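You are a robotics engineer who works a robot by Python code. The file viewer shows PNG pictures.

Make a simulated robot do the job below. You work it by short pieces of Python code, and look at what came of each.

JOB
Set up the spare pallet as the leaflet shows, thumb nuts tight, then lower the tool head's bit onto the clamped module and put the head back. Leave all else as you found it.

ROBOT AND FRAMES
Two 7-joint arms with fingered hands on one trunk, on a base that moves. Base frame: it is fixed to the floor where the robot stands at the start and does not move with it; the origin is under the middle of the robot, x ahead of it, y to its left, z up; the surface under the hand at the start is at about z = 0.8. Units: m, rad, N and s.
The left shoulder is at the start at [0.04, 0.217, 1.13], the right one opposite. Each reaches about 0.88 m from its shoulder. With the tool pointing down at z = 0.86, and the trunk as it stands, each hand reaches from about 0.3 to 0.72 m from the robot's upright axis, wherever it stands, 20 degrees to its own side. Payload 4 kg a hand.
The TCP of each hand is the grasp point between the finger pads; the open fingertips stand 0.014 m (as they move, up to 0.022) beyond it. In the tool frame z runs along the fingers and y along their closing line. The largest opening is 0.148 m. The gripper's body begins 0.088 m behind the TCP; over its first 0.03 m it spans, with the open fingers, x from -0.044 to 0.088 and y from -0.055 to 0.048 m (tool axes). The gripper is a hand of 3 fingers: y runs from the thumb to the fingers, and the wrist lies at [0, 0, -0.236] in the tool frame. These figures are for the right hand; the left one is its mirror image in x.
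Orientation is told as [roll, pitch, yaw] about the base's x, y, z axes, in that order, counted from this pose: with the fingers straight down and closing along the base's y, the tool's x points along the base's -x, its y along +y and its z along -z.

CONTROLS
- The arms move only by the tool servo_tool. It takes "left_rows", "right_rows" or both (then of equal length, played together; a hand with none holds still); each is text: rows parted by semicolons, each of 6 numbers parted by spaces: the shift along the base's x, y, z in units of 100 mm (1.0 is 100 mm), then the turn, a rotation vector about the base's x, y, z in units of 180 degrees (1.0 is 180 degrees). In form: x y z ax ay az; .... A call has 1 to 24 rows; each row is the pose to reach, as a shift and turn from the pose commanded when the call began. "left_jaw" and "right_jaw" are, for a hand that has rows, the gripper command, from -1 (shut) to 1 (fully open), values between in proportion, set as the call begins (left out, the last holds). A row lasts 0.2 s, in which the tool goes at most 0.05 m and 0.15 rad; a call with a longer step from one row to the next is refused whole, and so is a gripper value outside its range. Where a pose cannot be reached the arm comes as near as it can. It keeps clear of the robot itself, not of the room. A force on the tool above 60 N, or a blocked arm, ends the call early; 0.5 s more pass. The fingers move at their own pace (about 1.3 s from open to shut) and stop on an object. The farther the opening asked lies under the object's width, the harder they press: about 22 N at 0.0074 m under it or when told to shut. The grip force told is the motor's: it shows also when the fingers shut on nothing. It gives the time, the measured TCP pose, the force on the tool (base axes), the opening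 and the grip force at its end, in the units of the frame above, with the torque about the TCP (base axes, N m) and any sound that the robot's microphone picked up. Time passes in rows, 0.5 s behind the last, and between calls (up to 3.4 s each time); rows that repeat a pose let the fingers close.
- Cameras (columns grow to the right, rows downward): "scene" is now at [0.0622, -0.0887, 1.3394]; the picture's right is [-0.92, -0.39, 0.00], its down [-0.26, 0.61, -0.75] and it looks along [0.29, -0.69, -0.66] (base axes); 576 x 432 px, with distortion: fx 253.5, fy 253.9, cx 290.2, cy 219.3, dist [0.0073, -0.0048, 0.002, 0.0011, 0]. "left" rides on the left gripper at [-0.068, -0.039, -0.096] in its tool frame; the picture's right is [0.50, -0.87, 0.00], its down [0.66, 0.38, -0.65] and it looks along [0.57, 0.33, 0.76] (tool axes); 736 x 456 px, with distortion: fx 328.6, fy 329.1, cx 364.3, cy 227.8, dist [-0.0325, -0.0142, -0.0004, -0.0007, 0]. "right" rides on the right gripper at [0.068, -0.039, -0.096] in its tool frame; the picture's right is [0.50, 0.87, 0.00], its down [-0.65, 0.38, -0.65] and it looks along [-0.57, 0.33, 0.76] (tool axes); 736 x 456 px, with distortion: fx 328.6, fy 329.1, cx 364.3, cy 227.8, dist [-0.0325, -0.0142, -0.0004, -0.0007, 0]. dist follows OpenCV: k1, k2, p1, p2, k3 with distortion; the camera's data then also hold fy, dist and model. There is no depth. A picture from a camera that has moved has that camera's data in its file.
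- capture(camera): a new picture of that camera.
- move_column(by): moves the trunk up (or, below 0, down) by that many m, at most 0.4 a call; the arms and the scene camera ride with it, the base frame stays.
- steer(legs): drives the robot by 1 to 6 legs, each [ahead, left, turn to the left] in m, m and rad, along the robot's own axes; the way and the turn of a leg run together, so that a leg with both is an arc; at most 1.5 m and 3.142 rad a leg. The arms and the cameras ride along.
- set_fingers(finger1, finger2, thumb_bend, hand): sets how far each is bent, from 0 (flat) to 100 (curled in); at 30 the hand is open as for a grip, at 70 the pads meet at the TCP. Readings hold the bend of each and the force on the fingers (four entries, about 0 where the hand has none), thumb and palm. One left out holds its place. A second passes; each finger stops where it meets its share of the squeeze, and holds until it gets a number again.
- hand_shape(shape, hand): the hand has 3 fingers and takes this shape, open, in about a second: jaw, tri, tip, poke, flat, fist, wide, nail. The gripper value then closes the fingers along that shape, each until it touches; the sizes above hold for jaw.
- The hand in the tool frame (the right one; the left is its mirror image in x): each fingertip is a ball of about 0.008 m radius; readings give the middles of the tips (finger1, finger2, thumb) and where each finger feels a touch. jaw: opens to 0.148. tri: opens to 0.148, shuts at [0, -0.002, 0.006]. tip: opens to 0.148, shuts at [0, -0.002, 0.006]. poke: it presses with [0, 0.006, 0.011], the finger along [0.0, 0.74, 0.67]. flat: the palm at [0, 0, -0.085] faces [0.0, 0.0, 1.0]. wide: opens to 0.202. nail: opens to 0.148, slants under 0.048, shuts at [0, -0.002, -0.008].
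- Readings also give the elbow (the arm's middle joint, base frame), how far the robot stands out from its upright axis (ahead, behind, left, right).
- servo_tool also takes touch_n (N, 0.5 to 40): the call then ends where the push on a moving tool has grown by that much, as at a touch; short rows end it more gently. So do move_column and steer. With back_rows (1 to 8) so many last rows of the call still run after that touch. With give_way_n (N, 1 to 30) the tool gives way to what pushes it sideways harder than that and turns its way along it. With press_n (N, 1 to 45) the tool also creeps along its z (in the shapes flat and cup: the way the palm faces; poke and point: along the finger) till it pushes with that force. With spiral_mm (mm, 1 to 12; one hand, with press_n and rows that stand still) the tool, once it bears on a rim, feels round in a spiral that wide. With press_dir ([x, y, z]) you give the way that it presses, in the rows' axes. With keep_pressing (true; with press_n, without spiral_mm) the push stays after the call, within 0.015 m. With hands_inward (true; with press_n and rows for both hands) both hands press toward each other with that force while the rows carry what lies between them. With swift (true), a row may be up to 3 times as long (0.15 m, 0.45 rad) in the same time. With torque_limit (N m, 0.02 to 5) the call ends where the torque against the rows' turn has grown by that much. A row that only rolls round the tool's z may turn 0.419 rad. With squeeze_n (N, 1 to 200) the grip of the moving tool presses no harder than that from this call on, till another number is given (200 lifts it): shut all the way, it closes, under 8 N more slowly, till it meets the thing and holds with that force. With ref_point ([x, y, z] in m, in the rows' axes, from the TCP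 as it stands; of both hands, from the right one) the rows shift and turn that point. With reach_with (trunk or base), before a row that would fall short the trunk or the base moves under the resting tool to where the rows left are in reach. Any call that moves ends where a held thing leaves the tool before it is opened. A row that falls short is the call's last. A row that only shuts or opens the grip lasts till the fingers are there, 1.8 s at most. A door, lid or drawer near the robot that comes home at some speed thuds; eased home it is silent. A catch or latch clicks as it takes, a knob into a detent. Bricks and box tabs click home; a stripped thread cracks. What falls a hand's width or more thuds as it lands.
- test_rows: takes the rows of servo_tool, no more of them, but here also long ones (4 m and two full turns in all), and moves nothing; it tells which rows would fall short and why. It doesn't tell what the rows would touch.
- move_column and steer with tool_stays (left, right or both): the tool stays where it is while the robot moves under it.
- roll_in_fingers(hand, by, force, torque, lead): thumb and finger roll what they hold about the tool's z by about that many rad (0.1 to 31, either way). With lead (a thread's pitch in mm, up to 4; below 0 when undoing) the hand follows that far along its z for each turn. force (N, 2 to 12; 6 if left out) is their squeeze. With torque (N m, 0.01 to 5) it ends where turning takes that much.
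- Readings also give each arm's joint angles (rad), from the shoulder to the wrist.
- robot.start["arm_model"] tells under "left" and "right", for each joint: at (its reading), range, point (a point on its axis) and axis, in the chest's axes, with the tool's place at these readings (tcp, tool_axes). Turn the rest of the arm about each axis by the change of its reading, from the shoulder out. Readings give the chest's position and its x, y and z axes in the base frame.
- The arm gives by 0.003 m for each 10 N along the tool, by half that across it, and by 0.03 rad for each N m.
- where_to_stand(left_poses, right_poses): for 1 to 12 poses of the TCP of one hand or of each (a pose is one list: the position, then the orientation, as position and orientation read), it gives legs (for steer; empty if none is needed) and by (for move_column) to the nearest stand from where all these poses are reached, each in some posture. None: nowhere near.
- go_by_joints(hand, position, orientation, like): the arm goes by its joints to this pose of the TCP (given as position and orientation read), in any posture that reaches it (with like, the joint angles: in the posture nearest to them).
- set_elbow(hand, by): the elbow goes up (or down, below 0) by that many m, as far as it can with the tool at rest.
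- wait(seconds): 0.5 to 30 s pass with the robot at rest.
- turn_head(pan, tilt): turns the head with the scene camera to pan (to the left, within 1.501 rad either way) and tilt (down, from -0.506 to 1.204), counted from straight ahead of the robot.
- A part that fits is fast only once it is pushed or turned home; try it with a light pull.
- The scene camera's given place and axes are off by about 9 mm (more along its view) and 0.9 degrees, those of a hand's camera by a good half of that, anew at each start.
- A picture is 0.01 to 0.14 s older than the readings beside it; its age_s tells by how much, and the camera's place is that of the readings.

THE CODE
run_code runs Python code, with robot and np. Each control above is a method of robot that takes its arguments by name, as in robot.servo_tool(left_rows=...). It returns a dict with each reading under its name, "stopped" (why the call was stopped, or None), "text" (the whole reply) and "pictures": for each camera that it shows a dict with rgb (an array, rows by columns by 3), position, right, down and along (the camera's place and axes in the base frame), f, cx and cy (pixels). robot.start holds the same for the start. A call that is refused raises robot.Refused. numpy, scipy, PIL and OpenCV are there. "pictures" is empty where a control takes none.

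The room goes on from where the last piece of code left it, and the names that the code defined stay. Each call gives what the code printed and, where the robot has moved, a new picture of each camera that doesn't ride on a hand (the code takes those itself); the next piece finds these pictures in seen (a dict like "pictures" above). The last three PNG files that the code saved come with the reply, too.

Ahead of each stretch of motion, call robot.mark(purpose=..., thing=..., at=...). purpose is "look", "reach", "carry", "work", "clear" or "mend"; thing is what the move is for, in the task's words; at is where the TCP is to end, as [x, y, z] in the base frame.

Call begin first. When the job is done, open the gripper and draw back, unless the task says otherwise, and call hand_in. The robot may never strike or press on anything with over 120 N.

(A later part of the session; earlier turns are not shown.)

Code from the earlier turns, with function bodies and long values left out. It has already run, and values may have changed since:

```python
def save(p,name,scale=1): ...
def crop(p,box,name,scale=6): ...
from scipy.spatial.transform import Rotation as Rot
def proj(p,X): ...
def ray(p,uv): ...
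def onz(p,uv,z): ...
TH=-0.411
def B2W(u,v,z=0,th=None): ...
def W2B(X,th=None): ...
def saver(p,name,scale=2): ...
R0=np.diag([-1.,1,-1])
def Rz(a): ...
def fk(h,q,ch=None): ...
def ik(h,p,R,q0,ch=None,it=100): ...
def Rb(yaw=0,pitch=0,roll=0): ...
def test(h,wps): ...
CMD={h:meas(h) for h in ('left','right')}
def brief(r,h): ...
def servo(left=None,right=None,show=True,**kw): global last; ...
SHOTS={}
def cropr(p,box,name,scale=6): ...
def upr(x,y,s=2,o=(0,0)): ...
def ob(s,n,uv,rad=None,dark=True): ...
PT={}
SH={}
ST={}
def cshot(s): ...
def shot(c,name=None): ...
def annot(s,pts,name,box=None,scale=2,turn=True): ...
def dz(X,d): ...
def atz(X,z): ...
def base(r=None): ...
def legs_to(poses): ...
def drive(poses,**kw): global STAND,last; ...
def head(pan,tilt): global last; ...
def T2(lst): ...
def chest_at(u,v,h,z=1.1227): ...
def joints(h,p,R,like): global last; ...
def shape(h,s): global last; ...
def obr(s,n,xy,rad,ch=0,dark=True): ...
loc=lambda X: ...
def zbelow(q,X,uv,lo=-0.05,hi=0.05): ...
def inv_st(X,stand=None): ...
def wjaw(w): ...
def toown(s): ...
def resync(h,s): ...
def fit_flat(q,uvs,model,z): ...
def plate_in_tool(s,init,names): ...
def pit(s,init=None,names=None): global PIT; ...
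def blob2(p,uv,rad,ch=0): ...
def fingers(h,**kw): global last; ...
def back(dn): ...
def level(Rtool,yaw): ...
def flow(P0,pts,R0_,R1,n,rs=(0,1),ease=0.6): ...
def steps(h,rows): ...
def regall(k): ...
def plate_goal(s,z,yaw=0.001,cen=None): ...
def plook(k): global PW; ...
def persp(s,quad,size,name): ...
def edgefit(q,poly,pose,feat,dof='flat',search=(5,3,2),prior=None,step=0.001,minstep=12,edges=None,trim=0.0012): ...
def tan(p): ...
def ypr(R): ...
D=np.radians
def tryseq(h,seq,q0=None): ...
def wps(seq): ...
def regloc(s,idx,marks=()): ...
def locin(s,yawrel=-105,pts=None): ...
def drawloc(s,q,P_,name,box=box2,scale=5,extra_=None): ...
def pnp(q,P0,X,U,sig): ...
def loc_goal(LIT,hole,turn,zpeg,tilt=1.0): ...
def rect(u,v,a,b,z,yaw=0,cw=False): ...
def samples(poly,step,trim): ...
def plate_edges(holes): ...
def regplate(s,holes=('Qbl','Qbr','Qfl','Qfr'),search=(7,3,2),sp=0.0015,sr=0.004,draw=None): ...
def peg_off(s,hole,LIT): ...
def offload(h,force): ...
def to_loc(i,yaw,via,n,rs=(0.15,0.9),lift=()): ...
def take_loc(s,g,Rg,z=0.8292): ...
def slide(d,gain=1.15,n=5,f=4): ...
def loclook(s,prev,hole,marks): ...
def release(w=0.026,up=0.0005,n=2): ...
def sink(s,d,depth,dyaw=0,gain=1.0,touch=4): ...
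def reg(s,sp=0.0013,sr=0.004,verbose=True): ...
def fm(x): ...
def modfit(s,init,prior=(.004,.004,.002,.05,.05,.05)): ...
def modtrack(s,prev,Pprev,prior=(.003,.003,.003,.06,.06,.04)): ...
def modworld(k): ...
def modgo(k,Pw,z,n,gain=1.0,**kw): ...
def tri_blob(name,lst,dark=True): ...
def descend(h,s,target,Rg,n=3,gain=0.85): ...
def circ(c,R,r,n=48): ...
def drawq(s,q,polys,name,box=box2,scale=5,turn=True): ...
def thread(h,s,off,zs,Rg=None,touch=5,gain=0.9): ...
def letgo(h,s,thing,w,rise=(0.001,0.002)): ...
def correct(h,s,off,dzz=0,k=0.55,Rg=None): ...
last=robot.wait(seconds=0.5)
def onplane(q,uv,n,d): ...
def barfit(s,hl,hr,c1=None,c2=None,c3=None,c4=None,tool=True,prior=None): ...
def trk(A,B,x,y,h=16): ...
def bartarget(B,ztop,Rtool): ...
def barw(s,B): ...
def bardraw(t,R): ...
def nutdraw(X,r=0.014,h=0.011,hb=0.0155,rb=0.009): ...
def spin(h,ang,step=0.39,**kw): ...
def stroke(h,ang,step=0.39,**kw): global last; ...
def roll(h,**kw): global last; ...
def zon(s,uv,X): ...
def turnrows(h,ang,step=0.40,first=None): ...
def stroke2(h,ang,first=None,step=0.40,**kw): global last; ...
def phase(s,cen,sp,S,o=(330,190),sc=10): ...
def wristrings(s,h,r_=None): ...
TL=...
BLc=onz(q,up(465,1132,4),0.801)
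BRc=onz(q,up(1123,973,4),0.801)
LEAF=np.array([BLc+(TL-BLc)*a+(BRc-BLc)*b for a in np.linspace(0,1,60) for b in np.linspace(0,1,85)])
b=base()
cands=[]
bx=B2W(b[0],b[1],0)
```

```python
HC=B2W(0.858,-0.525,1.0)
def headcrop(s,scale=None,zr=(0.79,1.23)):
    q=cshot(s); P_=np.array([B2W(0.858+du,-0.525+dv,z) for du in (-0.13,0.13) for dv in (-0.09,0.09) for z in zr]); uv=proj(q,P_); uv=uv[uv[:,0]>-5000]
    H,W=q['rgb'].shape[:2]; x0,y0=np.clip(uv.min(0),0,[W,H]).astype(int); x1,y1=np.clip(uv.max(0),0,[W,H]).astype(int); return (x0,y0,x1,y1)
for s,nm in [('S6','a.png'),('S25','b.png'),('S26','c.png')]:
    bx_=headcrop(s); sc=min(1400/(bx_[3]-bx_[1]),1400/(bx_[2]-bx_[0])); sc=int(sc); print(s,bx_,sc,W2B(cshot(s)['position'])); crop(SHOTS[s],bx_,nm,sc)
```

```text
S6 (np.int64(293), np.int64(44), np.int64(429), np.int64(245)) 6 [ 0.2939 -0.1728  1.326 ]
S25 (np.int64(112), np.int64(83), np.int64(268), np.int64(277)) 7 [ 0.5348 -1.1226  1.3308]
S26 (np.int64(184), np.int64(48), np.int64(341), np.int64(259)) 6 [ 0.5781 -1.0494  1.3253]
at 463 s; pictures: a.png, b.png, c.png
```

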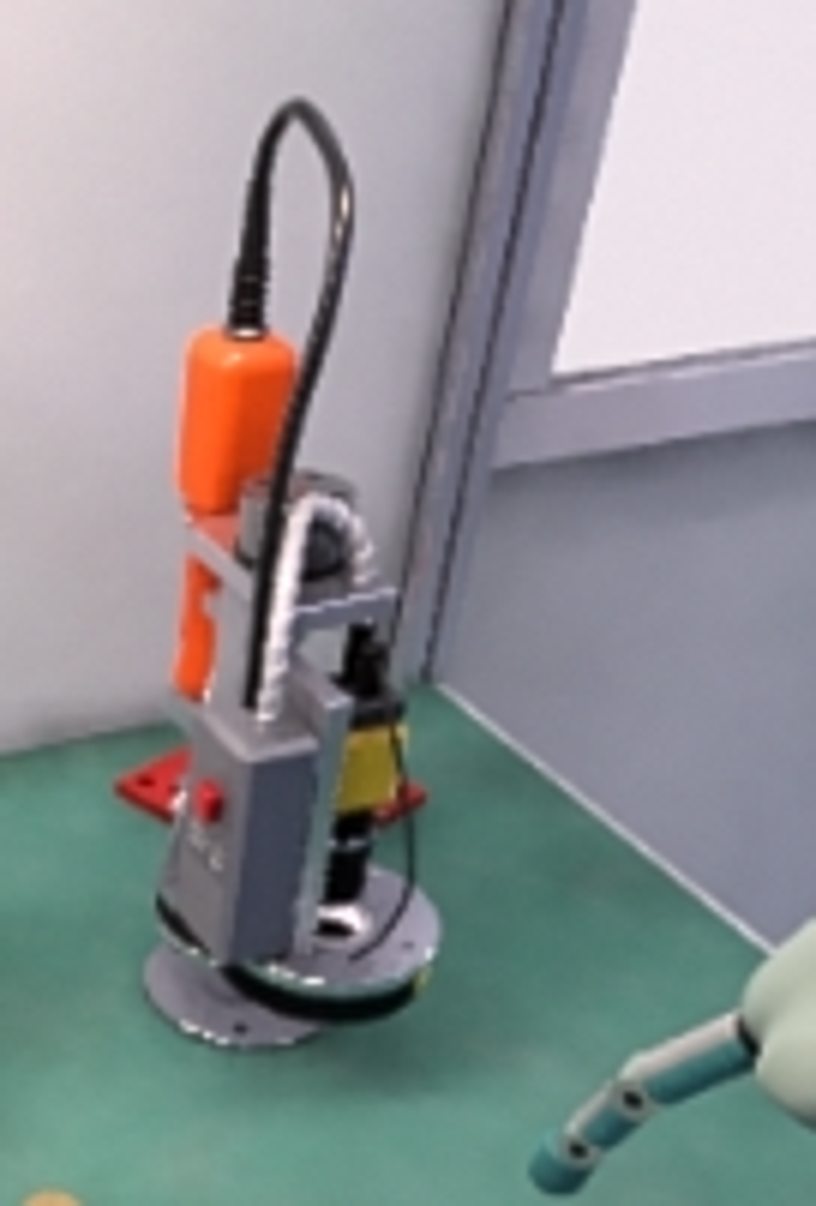

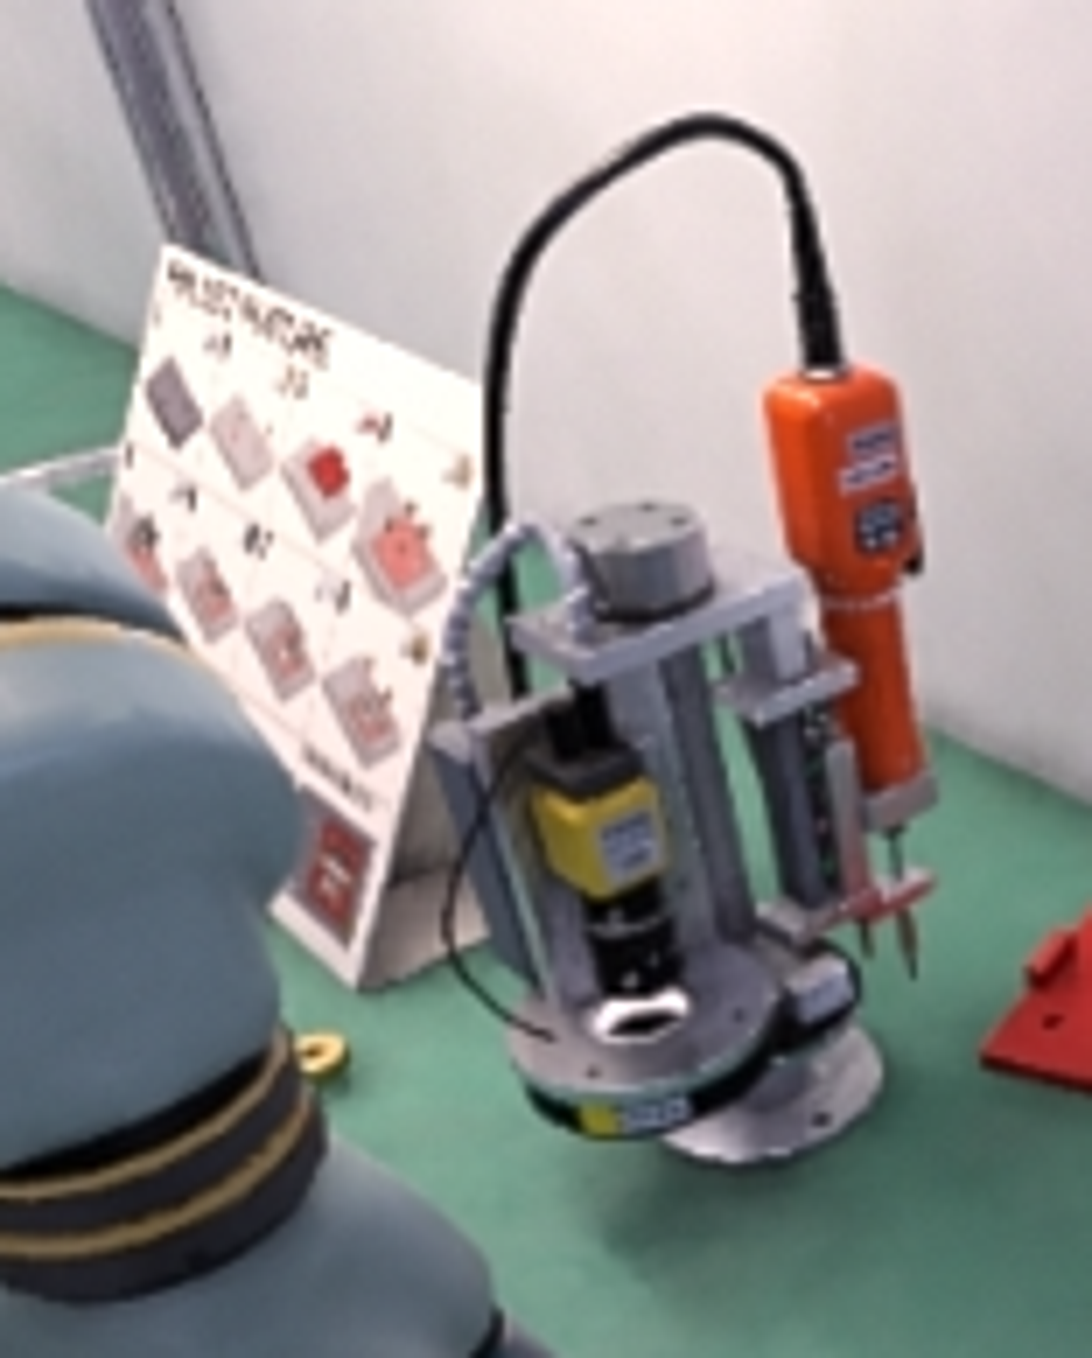

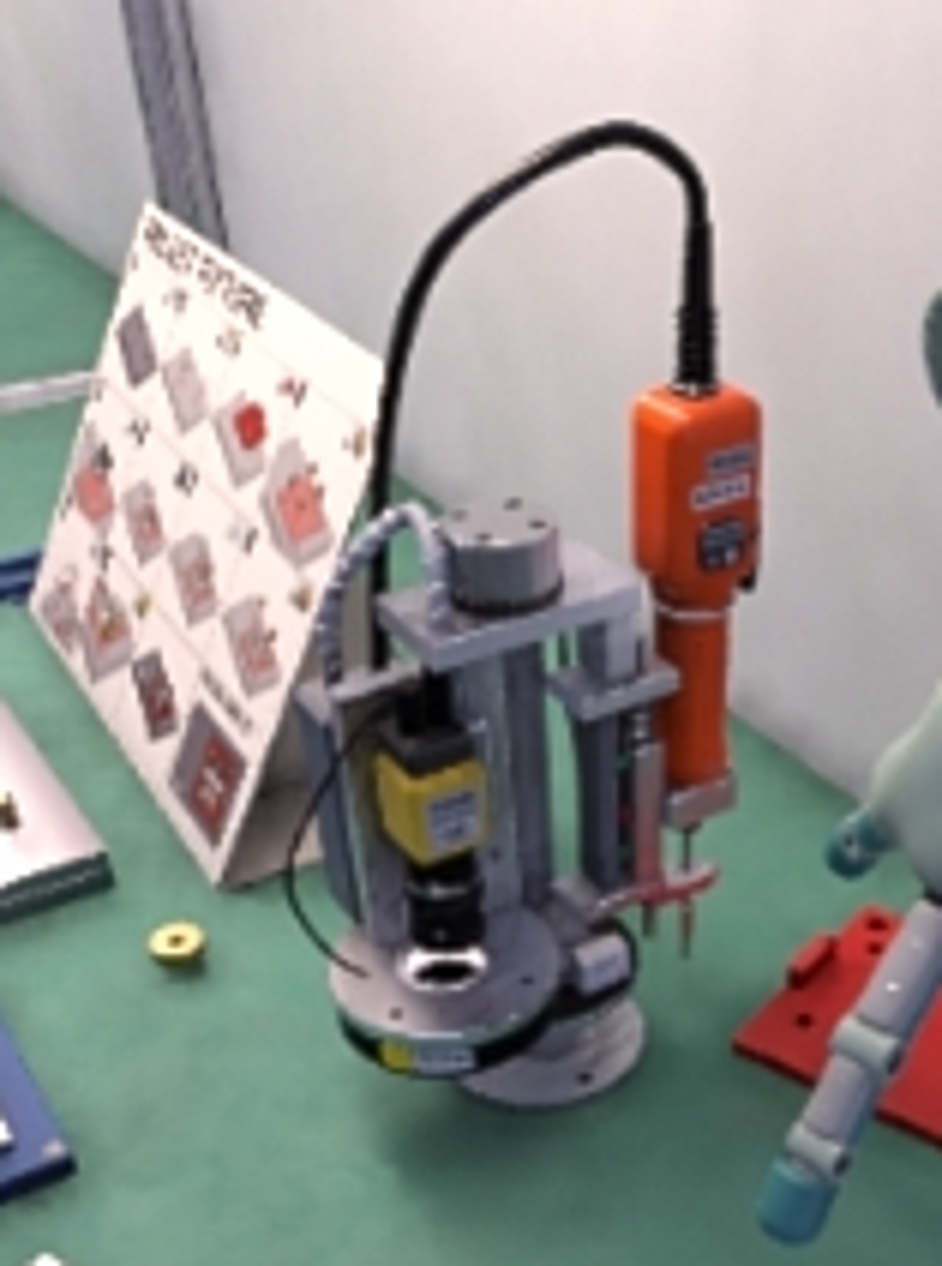

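```python
print('pocket')
for s,pts in [('R142',[(1035,718),(1119,793),(1086,840),(999,760)]),('R148',[(402,644),(495,657),(466,722),(371,706)]),('R118',[(997,663),(1077,700),(1066,745),(982,705)]),('L86',[(485,532),(545,523),(551,601),(487,613)])]:
    q=cshot(s); P_=np.array([W2B(onz(q,upr(*xy),0.828)) for xy in pts]); print(s,s in SH,np.round(P_[:,:2],4).tolist(),np.round(P_.mean(0),4))
print('plate',np.round([W2B(x) for x in plate_edges(())[0]],4).min(0),np.round([W2B(x) for x in plate_edges(())[0]],4).max(0))
cropr(SHOTS['R130'],(490,222,595,312),'a.png',12); cropr(SHOTS['R71'],(262,312,352,397),'b.png',12); cropr(SHOTS['R124'],(15,70,85,125),'c.png',14)
```

```text
pocket
R142 True [[0.5731, -0.2613], [0.5511, -0.2612], [0.5508, -0.2474], [0.573, -0.247]] [ 0.562  -0.2542  0.828 ]
R148 True [[0.5506, -0.2468], [0.573, -0.2457], [0.5728, -0.2603], [0.5509, -0.2611]] [ 0.5618 -0.2535  0.828 ]
R118 True [[0.5726, -0.2608], [0.5505, -0.261], [0.5504, -0.2474], [0.5728, -0.247]] [ 0.5616 -0.2541  0.828 ]
L86 True [[0.5492, -0.2607], [0.5503, -0.246], [0.5726, -0.2462], [0.572, -0.2606]] [ 0.561  -0.2533  0.828 ]
plate [ 0.5558 -0.2351  0.838 ] [ 0.6958 -0.0951  0.838 ]
at 463 s; pictures: a.png, b.png, c.png
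```

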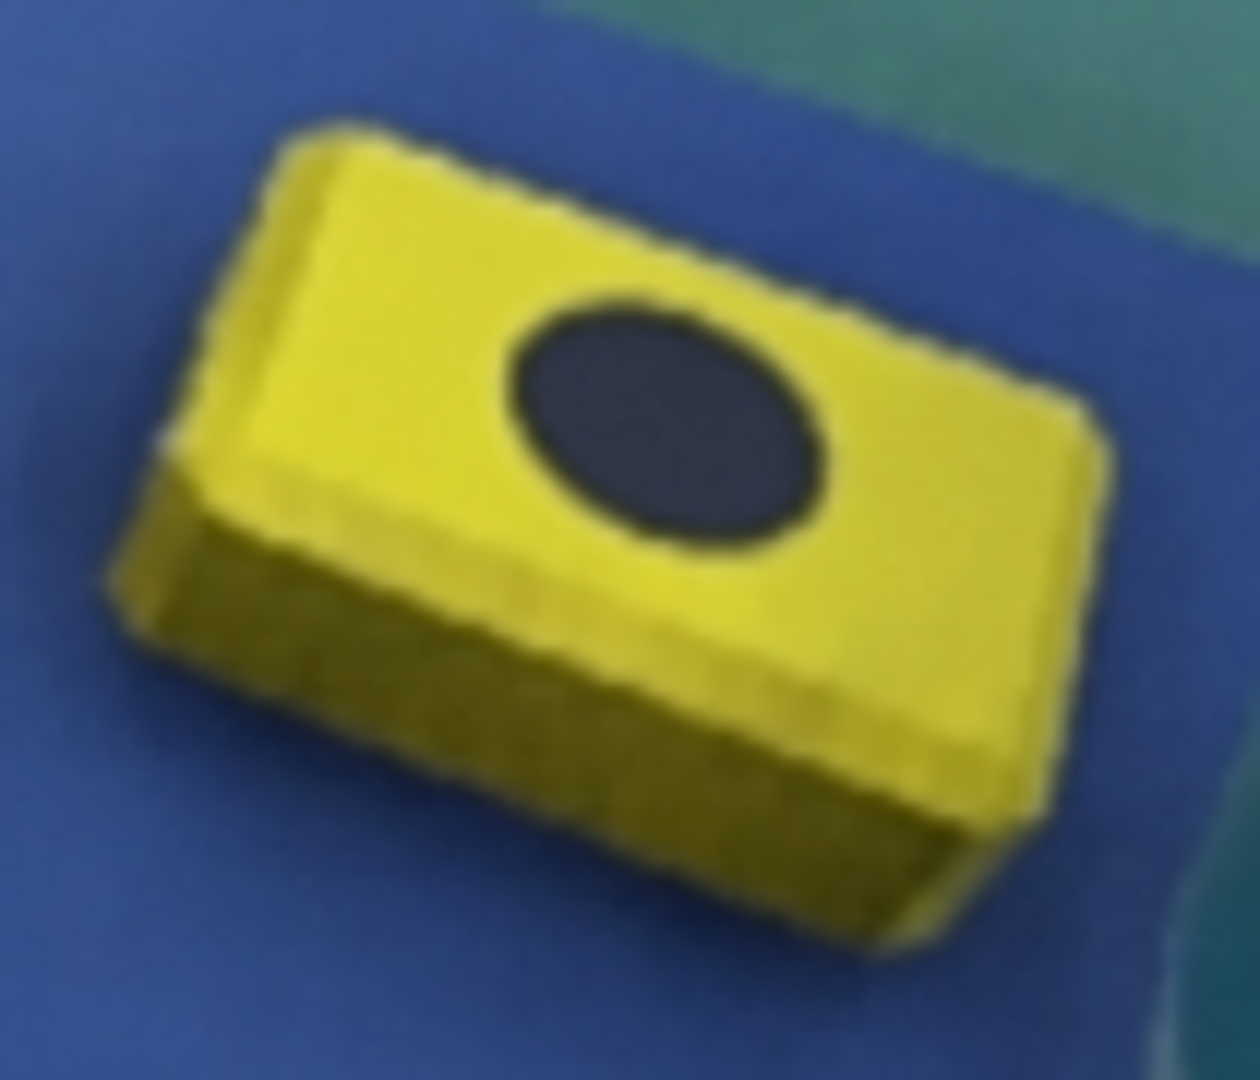

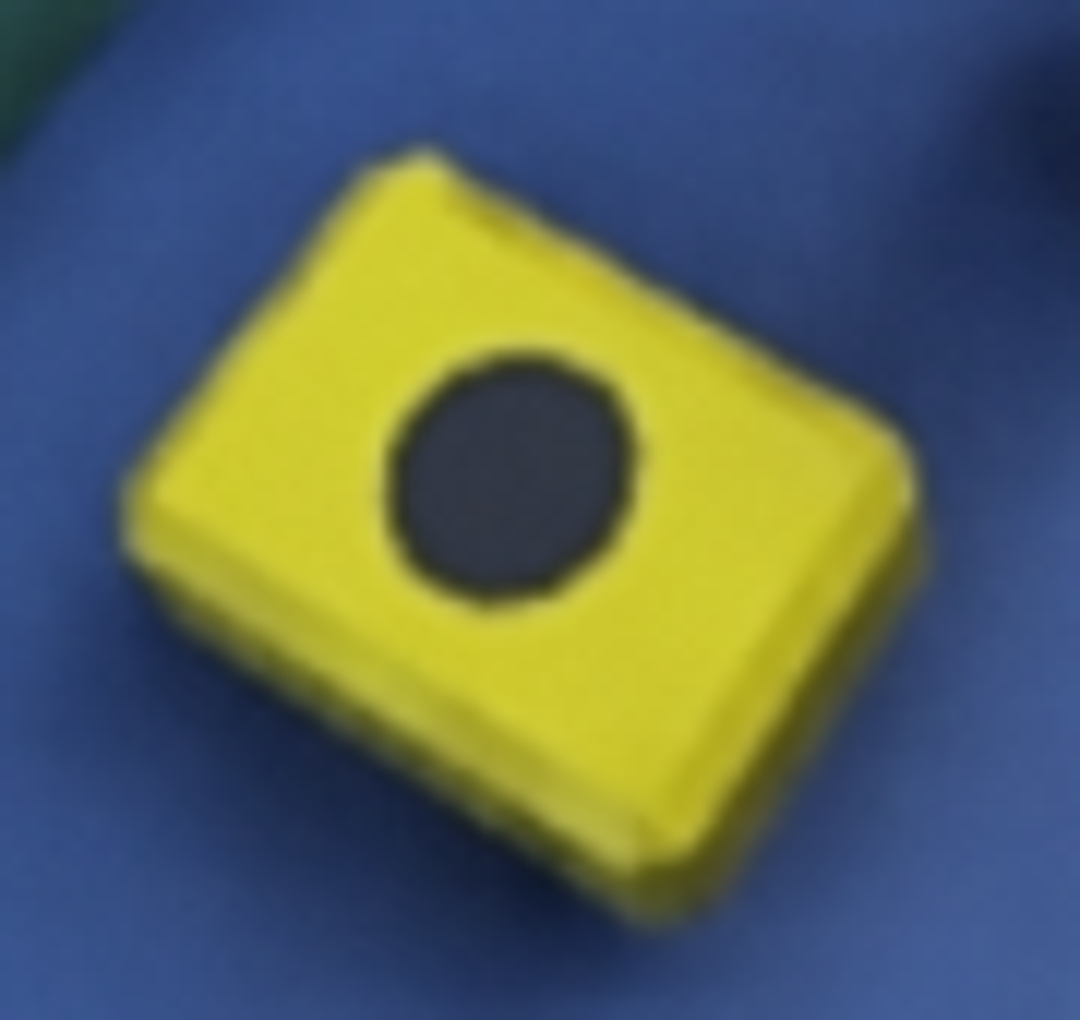

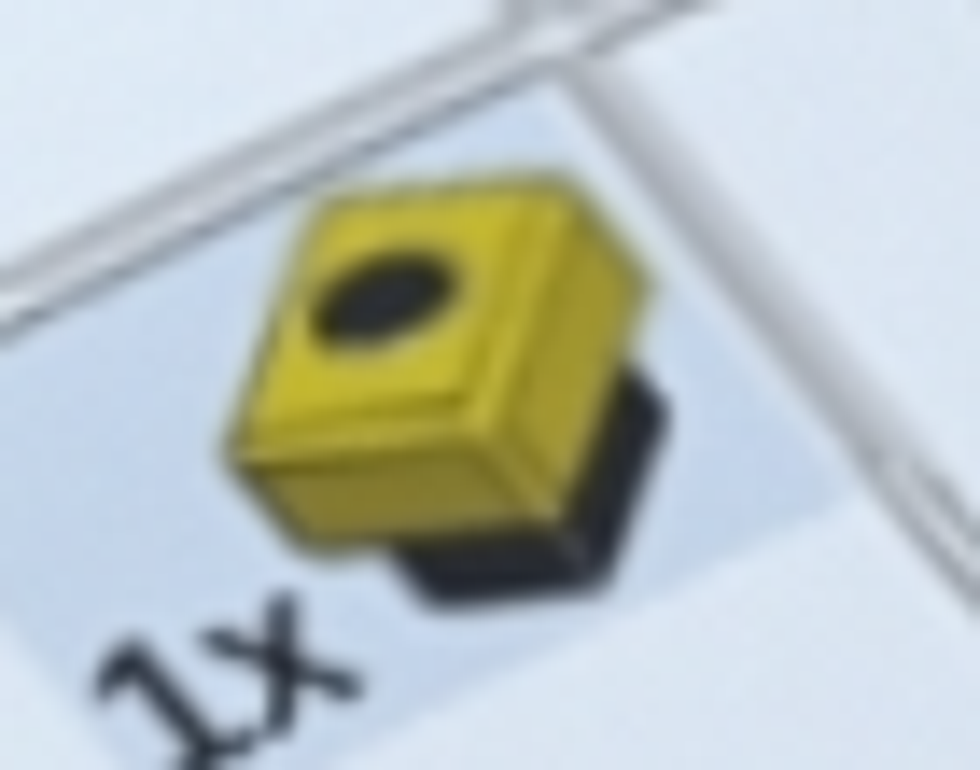

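```python
PT['PK']=B2W(0.5617,-0.2538,0.828)
def Rtilt(yaw,left=0,near=0):
    "top of the hand leans to the left / toward the robot"
    return Rz(TH)@Rot.from_euler('x',-left).as_matrix()@Rot.from_euler('y',-near).as_matrix()@Rz(yaw)@R0
RN=Rtilt(D(180),D(7)); print(W2B(-RN[:,2]))
qL=np.array(last['left_joint angles']); qR=np.array(last['right_joint angles'])
for st in [(0.172,-0.1636,-40),(0.172,-0.04,-28),(0.172,-0.04,-35),(0.172,-0.08,-35),(0.175,0.0,-30)]:
    ch=chest_at(st[0],st[1],D(st[2])); print(st)
    for nm,h,P_,R_,q0 in [('nut','left',atz(PT['N1'],0.819),RN,qL),('s1','left',atz(PT['s1'],0.885),Rb(D(180)),qL),('sup0','left',B2W(0.60,0.10,0.84),Rb(D(150)),qL),('sup3','left',B2W(0.60,0.24,0.84),Rb(D(150)),qL),('D','left',atz(PT['D'],0.85),Rb(D(150)),qL),('tag','right',atz(PT['TG'],0.82),Rb(D(90)),[1.8,0.8,-2,2,-2,1.5,0.8]),('pk','right',atz(PT['PK'],0.83),Rb(D(90)),[1.8,0.4,-2,1.9,-2,1.5,0.8])]:
        q,e=ik(h,P_,R_,q0,ch,300); pts=fk(h,q,ch)[2]
        print('  ',nm,np.round(q,2),'%.4f'%e,'elbow',np.round(W2B(pts[3]),2),'sh-wr %.3f'%np.linalg.norm(pts[1]-pts[5]))
```

```text
[0.     0.1219 0.9925]
(0.172, -0.1636, -40)
   nut [ 1.5   1.4  -1.78  0.89 -1.75  1.58  1.24] 0.0000 elbow [0.64 0.19 1.11] sh-wr 0.607
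   s1 [ 1.53  1.33 -1.54  2.41 -2.2   1.92  2.72] 0.0001 elbow [0.65 0.17 1.12] sh-wr 0.298
   sup0 [ 1.57  2.06 -1.78  2.44 -2.26  1.74  1.6 ] 0.0000 elbow [0.45 0.33 1.12] sh-wr 0.288
   sup3 [ 1.61  2.35 -1.74  2.14 -2.22  1.77  0.99] 0.0000 elbow [0.34 0.34 1.11] sh-wr 0.370
   D [ 1.49  1.53 -1.68  2.51 -2.29  1.78  2.26] 0.0360 elbow [0.61 0.23 1.12] sh-wr 0.269
   tag [ 1.67  0.13 -1.94  1.58 -1.88  1.43  0.31] 0.0000 elbow [ 0.33 -0.6   1.15] sh-wr 0.498
   pk [ 1.66 -0.28 -1.86  1.52 -1.89  1.5   0.64] 0.0000 elbow [ 0.41 -0.47  1.15] sh-wr 0.510
(0.172, -0.04, -28)
   nut [ 1.44  0.93 -1.6   0.88 -1.93  1.65  1.49] 0.0001 elbow [0.65 0.27 1.09] sh-wr 0.608
   s1 [ 1.5   0.66 -1.49  2.02 -2.26  1.99  2.76] 0.0000 elbow [0.67 0.17 1.11] sh-wr 0.400
   sup0 [ 1.48  1.29 -1.67  2.41 -2.27  1.77  2.12] 0.0000 elbow [0.58 0.38 1.11] sh-wr 0.296
   sup3 [ 1.57  1.75 -1.76  2.36 -2.24  1.73  1.63] 0.0000 elbow [0.45 0.47 1.12] sh-wr 0.313
   D [ 1.47  0.8  -1.59  2.28 -2.28  1.88  2.42] 0.0000 elbow [0.67 0.22 1.09] sh-wr 0.332
   tag [ 1.71  0.57 -2.03  1.62 -1.86  1.4   0.11] 0.0000 elbow [ 0.31 -0.55  1.16] sh-wr 0.492
   pk [ 1.7   0.21 -1.94  1.77 -1.92  1.43  0.62] 0.0000 elbow [ 0.4  -0.46  1.16] sh-wr 0.459
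(0.172, -0.04, -35)
   nut [ 1.44  1.15 -1.63  1.04 -1.9   1.6   1.57] 0.0000 elbow [0.66 0.28 1.1 ] sh-wr 0.590
   s1 [ 1.49  0.82 -1.48  2.13 -2.25  1.99  2.82] 0.0000 elbow [0.69 0.16 1.11] sh-wr 0.373
   sup0 [ 1.48  1.48 -1.69  2.49 -2.28  1.75  2.14] 0.0000 elbow [0.59 0.38 1.11] sh-wr 0.275
   sup3 [ 1.58  1.96 -1.78  2.4  -2.25  1.74  1.58] 0.0000 elbow [0.44 0.47 1.11] sh-wr 0.301
   D [ 1.46  0.96 -1.59  2.38 -2.29  1.88  2.49] 0.0000 elbow [0.68 0.21 1.1 ] sh-wr 0.306
   tag [ 1.69  0.4  -2.    1.48 -1.82  1.42  0.02] 0.0000 elbow [ 0.3  -0.53  1.15] sh-wr 0.518
   pk [ 1.69  0.07 -1.92  1.65 -1.88  1.44  0.52] 0.0000 elbow [ 0.38 -0.45  1.16] sh-wr 0.484
(0.172, -0.08, -35)
   nut [ 1.45  1.2  -1.65  0.99 -1.86  1.6   1.47] 0.0000 elbow [0.65 0.26 1.1 ] sh-wr 0.595
   s1 [ 1.5   0.94 -1.49  2.21 -2.24  1.98  2.8 ] 0.0002 elbow [0.68 0.17 1.11] sh-wr 0.350
   sup0 [ 1.5   1.63 -1.73  2.49 -2.27  1.73  2.  ] 0.0000 elbow [0.55 0.37 1.12] sh-wr 0.275
   sup3 [ 1.6   2.06 -1.78  2.33 -2.25  1.75  1.4 ] 0.0000 elbow [0.4  0.44 1.11] sh-wr 0.319
   D [ 1.46  1.09 -1.6   2.45 -2.29  1.85  2.44] 0.0000 elbow [0.67 0.22 1.1 ] sh-wr 0.286
   tag [ 1.69  0.36 -1.99  1.56 -1.85  1.42  0.14] 0.0000 elbow [ 0.31 -0.56  1.15] sh-wr 0.503
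   pk [ 1.68 -0.01 -1.9   1.65 -1.9   1.46  0.59] 0.0002 elbow [ 0.4  -0.46  1.16] sh-wr 0.484
(0.175, 0.0, -30)
   nut [ 1.44  0.95 -1.58  0.97 -1.95  1.64  1.61] 0.0000 elbow [0.66 0.29 1.09] sh-wr 0.598
   s1 [ 1.5   0.6  -1.49  1.96 -2.27  2.    2.79] 0.0000 elbow [0.68 0.17 1.1 ] sh-wr 0.415
   sup0 [ 1.46  1.21 -1.65  2.42 -2.29  1.79  2.24] 0.0000 elbow [0.62 0.38 1.1 ] sh-wr 0.294
   sup3 [ 1.54  1.69 -1.75  2.42 -2.25  1.73  1.79] 0.0000 elbow [0.49 0.49 1.12] sh-wr 0.294
   D [ 1.46  0.72 -1.58  2.23 -2.29  1.9   2.47] 0.0000 elbow [0.68 0.21 1.09] sh-wr 0.346
   tag [ 1.7   0.56 -2.04  1.5  -1.82  1.41 -0.04] 0.0001 elbow [ 0.29 -0.52  1.15] sh-wr 0.514
   pk [ 1.71  0.26 -1.96  1.74 -1.89  1.42  0.51] 0.0000 elbow [ 0.38 -0.44  1.16] sh-wr 0.466
at 463 s; pictures: none, as the robot has not moved
```

```python
qR0=[1.8,0.8,-2,2,-2,1.5,0.8]
for st in [(0.172,-0.1636,25),(0.172,-0.25,20),(0.172,-0.28,25),(0.172,-0.22,25)]:
    ch=chest_at(st[0],st[1],D(st[2])); ch2=chest_at(st[0],st[1],D(st[2]),1.30); print(st)
    for nm,h,P_,R_,q0,c_ in [('sup0','left',B2W(0.60,0.10,0.84),Rb(D(120)),qL,ch),('sup3','left',B2W(0.60,0.24,0.84),Rb(D(120)),qL,ch),('B','left',atz(PT['B'],0.85),Rb(D(120)),qL,ch),('D','left',atz(PT['D'],0.85),Rb(D(120)),qL,ch),('tag','right',atz(PT['TG'],0.82),Rb(D(90)),qR0,ch),('pk','right',atz(PT['PK'],0.83),Rb(D(90)),qR0,ch),('head','right',B2W(0.858,-0.525,1.07),Rb(D(90)),qR0,ch2),('headup','right',B2W(0.858,-0.525,1.15),Rb(D(90)),qR0,ch2),('mod','right',B2W(0.57,-0.25,1.10),Rb(D(160)),qR0,ch2)]:
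        q,e=ik(h,P_,R_,q0,c_,300); pts=fk(h,q,c_)[2]
        print('  ',nm,np.round(q,2),'%.4f'%e,'elbow',np.round(W2B(pts[3]),2),'sh-wr %.3f'%np.linalg.norm(pts[1]-pts[5]))
```

```text
(0.172, -0.1636, 25)
   sup0 [ 1.58  0.34 -1.75  1.63 -2.07  1.67  0.87] 0.0000 elbow [0.4  0.29 1.12] sh-wr 0.489
   sup3 [ 1.6   0.54 -1.79  1.46 -2.02  1.65  0.5 ] 0.0000 elbow [0.34 0.34 1.13] sh-wr 0.522
   B [ 1.58 -0.12 -1.73  1.17 -2.02  1.71  0.85] 0.0000 elbow [0.47 0.14 1.12] sh-wr 0.571
   D [ 1.58  0.05 -1.71  1.67 -2.1   1.72  1.18] 0.0001 elbow [0.45 0.19 1.12] sh-wr 0.481
   tag [ 1.92  1.81 -2.16  2.47 -2.37  1.79  0.58] 0.0000 elbow [ 0.4  -0.69  1.09] sh-wr 0.282
   pk [ 1.72  1.   -2.02  2.46 -2.23  1.55  1.45] 0.0000 elbow [ 0.62 -0.52  1.15] sh-wr 0.283
   head [ 1.93  1.16 -2.19  1.04 -1.81  1.68 -0.25] 0.0000 elbow [ 0.58 -0.57  1.34] sh-wr 0.589
   headup [ 2.12  1.12 -2.24  1.   -1.9   1.9  -0.38] 0.0000 elbow [ 0.58 -0.56  1.38] sh-wr 0.595
   mod [ 2.08  0.99 -2.07  2.44 -1.9   1.58  0.11] 0.0000 elbow [ 0.6  -0.52  1.4 ] sh-wr 0.288
(0.172, -0.25, 20)
   sup0 [ 1.6   0.61 -1.77  1.64 -2.06  1.66  0.71] 0.0000 elbow [0.37 0.25 1.13] sh-wr 0.486
   sup3 [ 1.61  0.74 -1.81  1.36 -1.99  1.64  0.29] 0.0000 elbow [0.33 0.28 1.13] sh-wr 0.541
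   B [ 1.59  0.18 -1.74  1.34 -2.03  1.7   0.81] 0.0000 elbow [0.46 0.13 1.13] sh-wr 0.543
   D [ 1.59  0.35 -1.73  1.8  -2.11  1.71  1.1 ] 0.0000 elbow [0.43 0.18 1.13] sh-wr 0.452
   tag [ 1.79  1.29 -2.15  2.49 -2.28  1.55  1.11] 0.0001 elbow [ 0.52 -0.72  1.14] sh-wr 0.274
   pk [ 1.66  0.62 -1.91  2.25 -2.15  1.55  1.53] 0.0000 elbow [ 0.64 -0.51  1.14] sh-wr 0.340
   head [ 1.84  0.92 -2.11  1.1  -1.76  1.64 -0.05] 0.0001 elbow [ 0.6  -0.62  1.35] sh-wr 0.582
   headup [ 2.01  0.89 -2.16  1.05 -1.79  1.82 -0.16] 0.0000 elbow [ 0.59 -0.61  1.39] sh-wr 0.588
   mod [ 1.96  0.62 -1.94  2.23 -1.83  1.51  0.22] 0.0000 elbow [ 0.62 -0.51  1.41] sh-wr 0.345
(0.172, -0.28, 25)
   sup0 [ 1.6   0.52 -1.78  1.5  -2.03  1.65  0.57] 0.0000 elbow [0.35 0.22 1.13] sh-wr 0.514
   sup3 [ 1.6   0.61 -1.81  1.15 -1.95  1.65  0.12] 0.0000 elbow [0.33 0.24 1.13] sh-wr 0.574
   B [ 1.59  0.11 -1.75  1.23 -2.01  1.7   0.68] 0.0000 elbow [0.44 0.1  1.13] sh-wr 0.562
   D [ 1.6   0.31 -1.74  1.72 -2.08  1.7   0.98] 0.0000 elbow [0.4  0.16 1.13] sh-wr 0.471
   tag [ 1.78  1.31 -2.15  2.51 -2.32  1.57  1.23] 0.0171 elbow [ 0.55 -0.72  1.13] sh-wr 0.269
   pk [ 1.65  0.64 -1.9   2.26 -2.16  1.56  1.6 ] 0.0000 elbow [ 0.66 -0.5   1.14] sh-wr 0.338
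   head [ 1.89  1.03 -2.13  1.22 -1.81  1.64  0.06] 0.0000 elbow [ 0.61 -0.64  1.35] sh-wr 0.564
   headup [ 2.07  1.   -2.17  1.18 -1.84  1.84 -0.05] 0.0000 elbow [ 0.6  -0.64  1.39] sh-wr 0.570
   mod [ 1.96  0.63 -1.93  2.24 -1.84  1.52  0.29] 0.0000 elbow [ 0.64 -0.51  1.41] sh-wr 0.344
(0.172, -0.22, 25)
   sup0 [ 1.59  0.44 -1.77  1.59 -2.05  1.66  0.73] 0.0000 elbow [0.37 0.26 1.13] sh-wr 0.498
   sup3 [ 1.6   0.59 -1.8   1.33 -1.99  1.65  0.33] 0.0000 elbow [0.33 0.29 1.13] sh-wr 0.545
   B [ 1.59 -0.   -1.74  1.22 -2.02  1.71  0.78] 0.0000 elbow [0.46 0.12 1.12] sh-wr 0.564
   D [ 1.59  0.18 -1.72  1.71 -2.09  1.71  1.09] 0.0000 elbow [0.43 0.18 1.13] sh-wr 0.472
   tag [ 1.87  1.57 -2.2   2.51 -2.34  1.66  0.92] 0.0074 elbow [ 0.48 -0.72  1.12] sh-wr 0.269
   pk [ 1.68  0.82 -1.96  2.38 -2.2   1.55  1.55] 0.0000 elbow [ 0.65 -0.51  1.14] sh-wr 0.306
   head [ 1.91  1.11 -2.16  1.15 -1.81  1.66 -0.09] 0.0000 elbow [ 0.59 -0.61  1.35] sh-wr 0.574
   headup [ 2.1   1.08 -2.21  1.11 -1.88  1.87 -0.21] 0.0000 elbow [ 0.59 -0.6   1.39] sh-wr 0.580
   mod [ 2.01  0.81 -1.99  2.36 -1.87  1.54  0.23] 0.0000 elbow [ 0.63 -0.51  1.41] sh-wr 0.311
at 463 s; pictures: none, as the robot has not moved
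```

```python
resync('right','R151'); c,Rr=CMD['right']
Rw=Rb(D(76))
tgt=B2W(0.495,-0.432,0.905)
robot.mark(purpose='clear',thing='thumb nut',at=list(map(float,tgt)))
rows=flow(c,[dz(c,0.022),B2W(0.61,-0.26,0.915),B2W(0.55,-0.36,0.915),tgt],Rr,Rw,18,rs=(0.04,1),ease=0.4)
print(steps('right',rows)); print(test('right',rows)[:200])
r=servo(right=rows)
L,tr=legs_to([(0.172,-0.04,D(-28))]); print(L,tr[:,0].max())
```

```text
(np.float64(0.01886209715936292), np.float64(0.13813506913478502))
every row is in reach
right fingertips at the last pose, as now bent (base frame): [[0.26, -0.606, 0.916], [0.288, -0.569, 0.915], [0.306, -0.612, 0.915]]
right B=[ 0.5013 -0.4313  0.9036] rpy=[0.01  0.002 1.311] F=[-0.4 -0.6  0.7] M=[-0.02  0.02 -0.02] w=0.0384 g=0.1 ff=[0.0, 0.0, 0.1, 0.0, 0.0, 0.0] q=[ 1.63  1.11 -1.55  2.44 -2.13  1.96  0.95]
  t=468.1 stopped=None right joints allow a turn about the tool's z of: [2.618, -4.014]
[[-0.029912739507602544, 0.12120631795743911, -0.4896921905584124]] 0.172
at 468 s; pictures: scene
```

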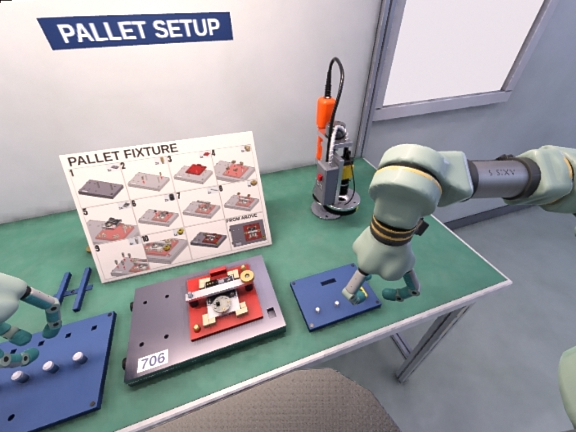

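```python
print(W2B(np.array(last['right_elbow'])),W2B(np.array(last['left_elbow'])))
p=shot('right','R152'); p=shot('scene','S152')
robot.mark(purpose='reach',thing='thumb nut',at=list(map(float,atz(PT['N1'],0.819))))
r=drive([(0.172,-0.04,D(-28))])
head(0.55,0.7)
p=shot('left','L153'); saver(p,'a.png',2); p=shot('scene','S153'); save(p,'b.png',2); p=shot('right','R153')
print(brief(last,'left')); print(brief(last,'right')); print(ST)
```

```text
[ 0.4006 -0.6942  1.1317] [0.4281 0.3456 1.1535]
base [ 0.1755 -0.0412 -0.493 ] None  t 470.1 [0.486, 0.276, 0.577, 0.595]
left B=[0.6855 0.0113 0.9149] rpy=[0.008 0.    2.118] F=[ 0.2 -0.9 -0.1] M=[ 0.01 -0.03  0.  ] w=0.0214 g=0.1 ff=[0.1, 0.1, 0.1, 0.1, 0.0, 0.0] q=[ 1.72  1.01 -1.66  2.05 -2.09  1.9   1.46]
right B=[ 0.3352 -0.4318  0.9064] rpy=[0.011 0.003 0.815] F=[-0.   0.3  0.1] M=[-0.03 -0.01  0.  ] w=0.0384 g=0.1 ff=[0.0, 0.0, 0.0, 0.0, 0.1, 0.1] q=[ 1.63  1.11 -1.55  2.44 -2.13  1.96  0.95]
{0: array([-0.0002,  0.0001, -0.0021]), 2: array([-0.    ,  0.0005,  0.0004]), 3: array([-0.0012,  0.0009,  0.    ]), 4: array([-0.0025,  0.0002,  0.0011]), 5: array([ 0.0011, -0.0014, -0.0016])}
at 472 s; pictures: scene, a.png, b.png
```

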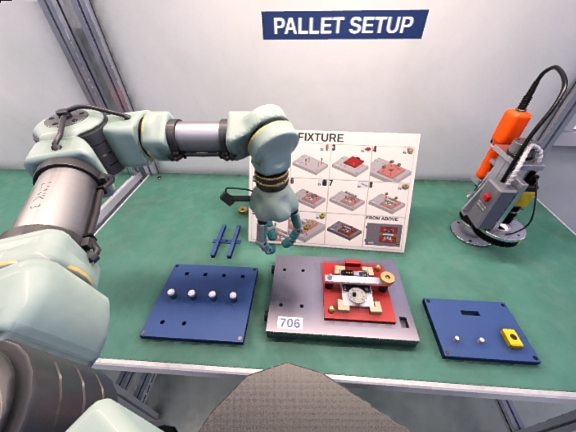

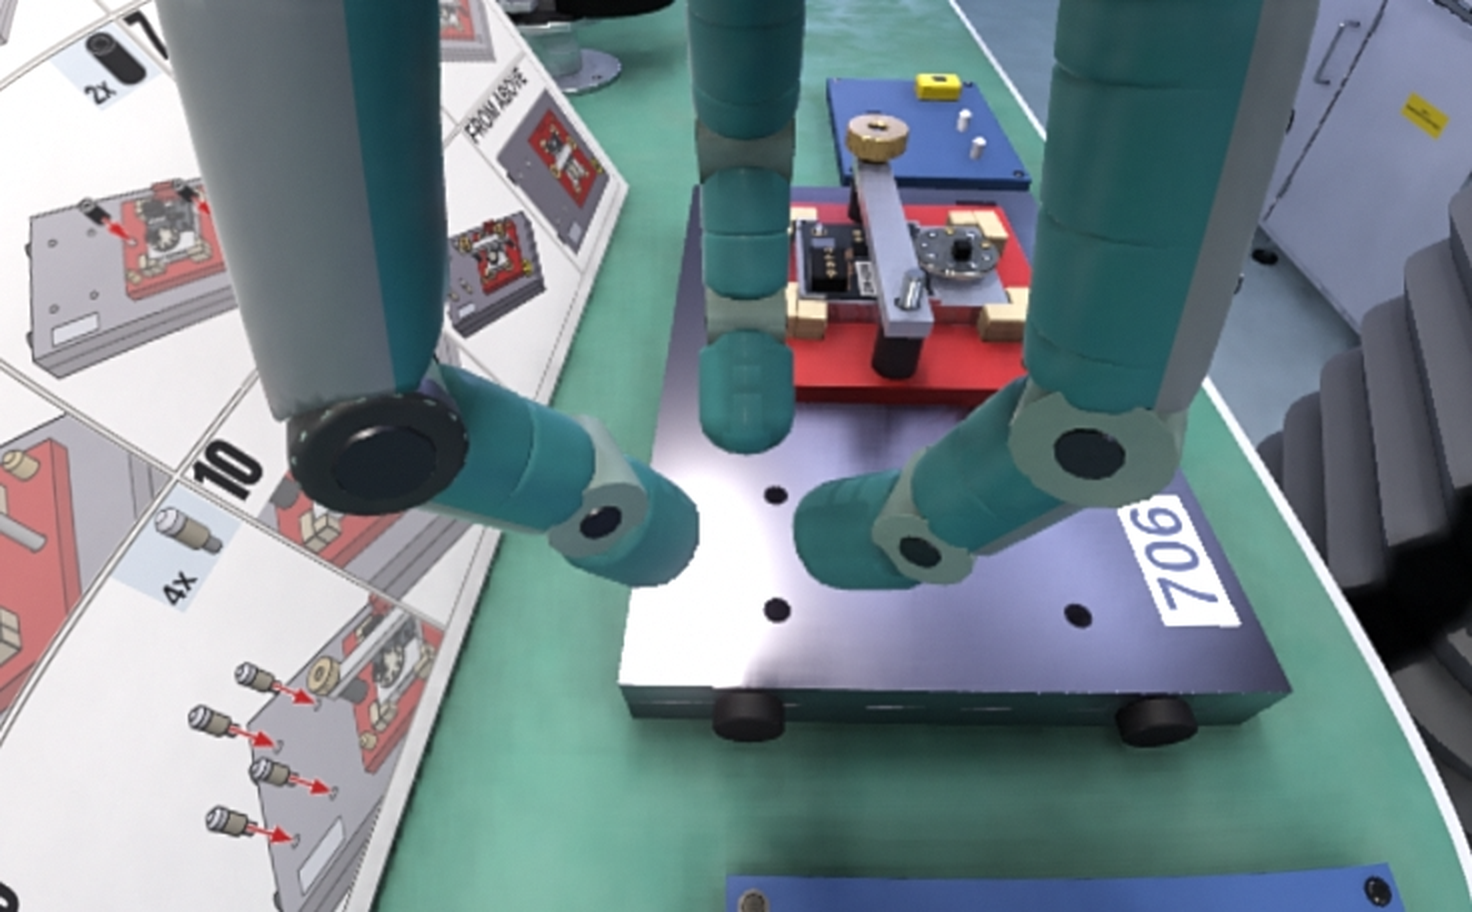

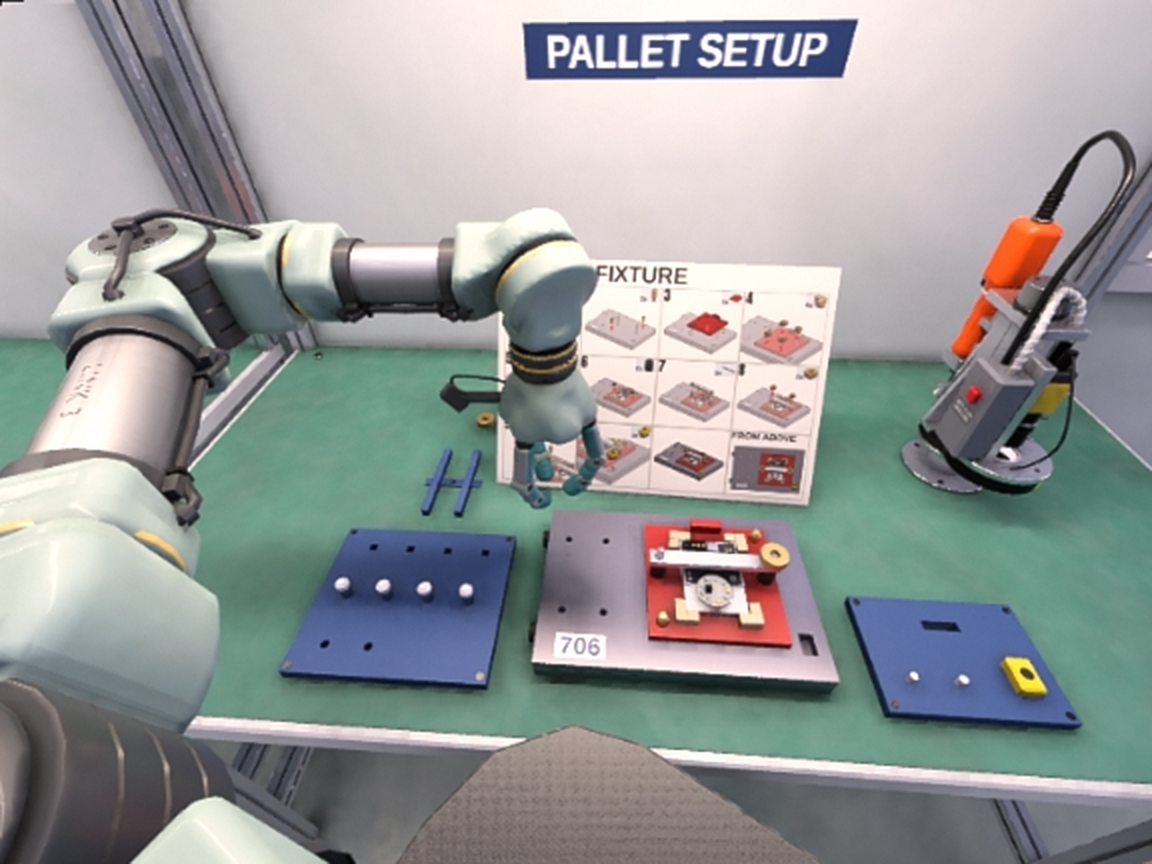

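```python
s='L153'; ob(s,'A',upr(777,609),9); ob(s,'B',upr(776,495),8); ob(s,'C',upr(1078,615),9); ob(s,'LfR',upr(1378,891),10); ob(s,'RfL',upr(1019,174),4)
reg(s,sp=0.003); regplate(s,holes=(),sp=0.003)
from scipy.spatial import cKDTree
BKl=B2W(0.979,0.098,0.801); BKr=BKl+BRc-BLc
LEAF2=np.vstack([LEAF,[BKl+(TL-BKl)*a+(BKr-BKl)*b for a in np.linspace(0,1,55) for b in np.linspace(0,1,85)]]); LT=cKDTree(LEAF2)
def handballs(h,P_,R_,w=0.04,q=None,ch=None):
    "spheres (centre, radius, name) for the hand in jaw shape"
    sx=1 if h=='right' else -1; out=[]; rt=w/2+0.008
    for ang in (30,150,270):
        e=np.array([np.cos(D(ang)),np.sin(D(ang)),0]); pts=[(rt,0.006),(rt+0.019,-0.009),(0.045+0.4*rt+0.008,-0.04),(0.04,-0.095)]
        for (r0,z0),(r1,z1) in zip(pts,pts[1:]):
            for t in np.linspace(0,1,5): out.append((P_+R_@(e*(r0+(r1-r0)*t)+[0,0,z0+(z1-z0)*t]),0.012,'finger'))
    out+= [(P_+R_@[0,0,-0.11],0.055,'palm'),(P_+R_@[0,0,-0.135],0.045,'palm'),(P_+R_@[0,0,-0.17],0.035,'flange'),(P_+R_@[0,0,-0.2],0.045,'wrist'),(P_+R_@[0,0,-0.236],0.06,'wrist'),(P_+R_@[sx*0.078,-0.045,-0.108],0.025,'cam')]
    if q is not None:
        pts=fk(h,q,ch)[2]
        for t in np.linspace(0.15,1,8): out.append((pts[5]+(pts[3]-pts[5])*t,0.05 if t<0.8 else 0.07,'arm'))
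    return out
def clear(h,rows,tree,w=0.04,q0=None,ch=None):
    q=np.array(last[h+'_joint angles']) if q0 is None else q0; res=[]
    for P_,R_ in rows:
        q,e=ik(h,P_,R_,q,ch); B=handballs(h,P_,R_,w,q,ch); d=tree.query(np.array([b[0] for b in B]))[0]-np.array([b[1] for b in B]); k=d.argmin(); res.append((int(d[k]*1000),B[k][2]))
    return res,q
resync('left',s); c,Rr=CMD['left']
RN=Rtilt(D(180),D(7)); axN=-RN[:,2]
grip=atz(PT['N1'],0.8134)+axN*0.006
hov=grip+axN*0.028
rowsL=flow(c,[B2W(0.72,0.10,0.915),B2W(0.80,0.195,0.90),B2W(0.885,0.19,0.872),hov],Rr,RN,14,rs=(0,0.8),ease=0.6)
print(steps('left',rowsL),W2B(hov)); print(clear('left',rowsL+[(grip,RN)],LT)); print(test('left',rowsL+[(grip,RN)])[:300])
```

```text
L153 shift [ 1.1  0.7  0.4 -4.4  2.   0.9] res {'A': [-0.3, 0.4], 'B': [-0.3, -0.2], 'C': [0.5, -0.1], 'LfR': [-0.1, -0.2], 'RfL': [0.3, 2.8]} tcp [0.6865 0.0124 0.9155]
L153 shift [ 0.4 -0.3  0.6  1.9 -3.3 -1.2] edges [60] of 61 med 0.19 {'A': [-0.2, -0.2], 'B': [-0.1, -0.3], 'C': [0.3, -0.2], 'LfR': [0.0, -0.1], 'RfL': [0.2, 5.0]}
(np.float64(0.03528422809694356), np.float64(0.10556688067292304)) [0.9126 0.1518 0.8471]
([(98, 'finger'), (96, 'finger'), (91, 'finger'), (87, 'finger'), (78, 'finger'), (58, 'finger'), (43, 'finger'), (41, 'finger'), (50, 'finger'), (58, 'palm'), (48, 'palm'), (36, 'finger'), (22, 'finger'), (14, 'finger'), (11, 'finger')], array([ 1.4604,  0.9411, -1.6157,  0.8971, -1.9211,  1.6437,  1.5031]))
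every row is in reach
left fingertips at the last pose, as now bent (base frame): [[0.878, -0.233, 0.815], [0.907, -0.245, 0.815], [0.904, -0.213, 0.811]]
at 472 s; pictures: scene
```

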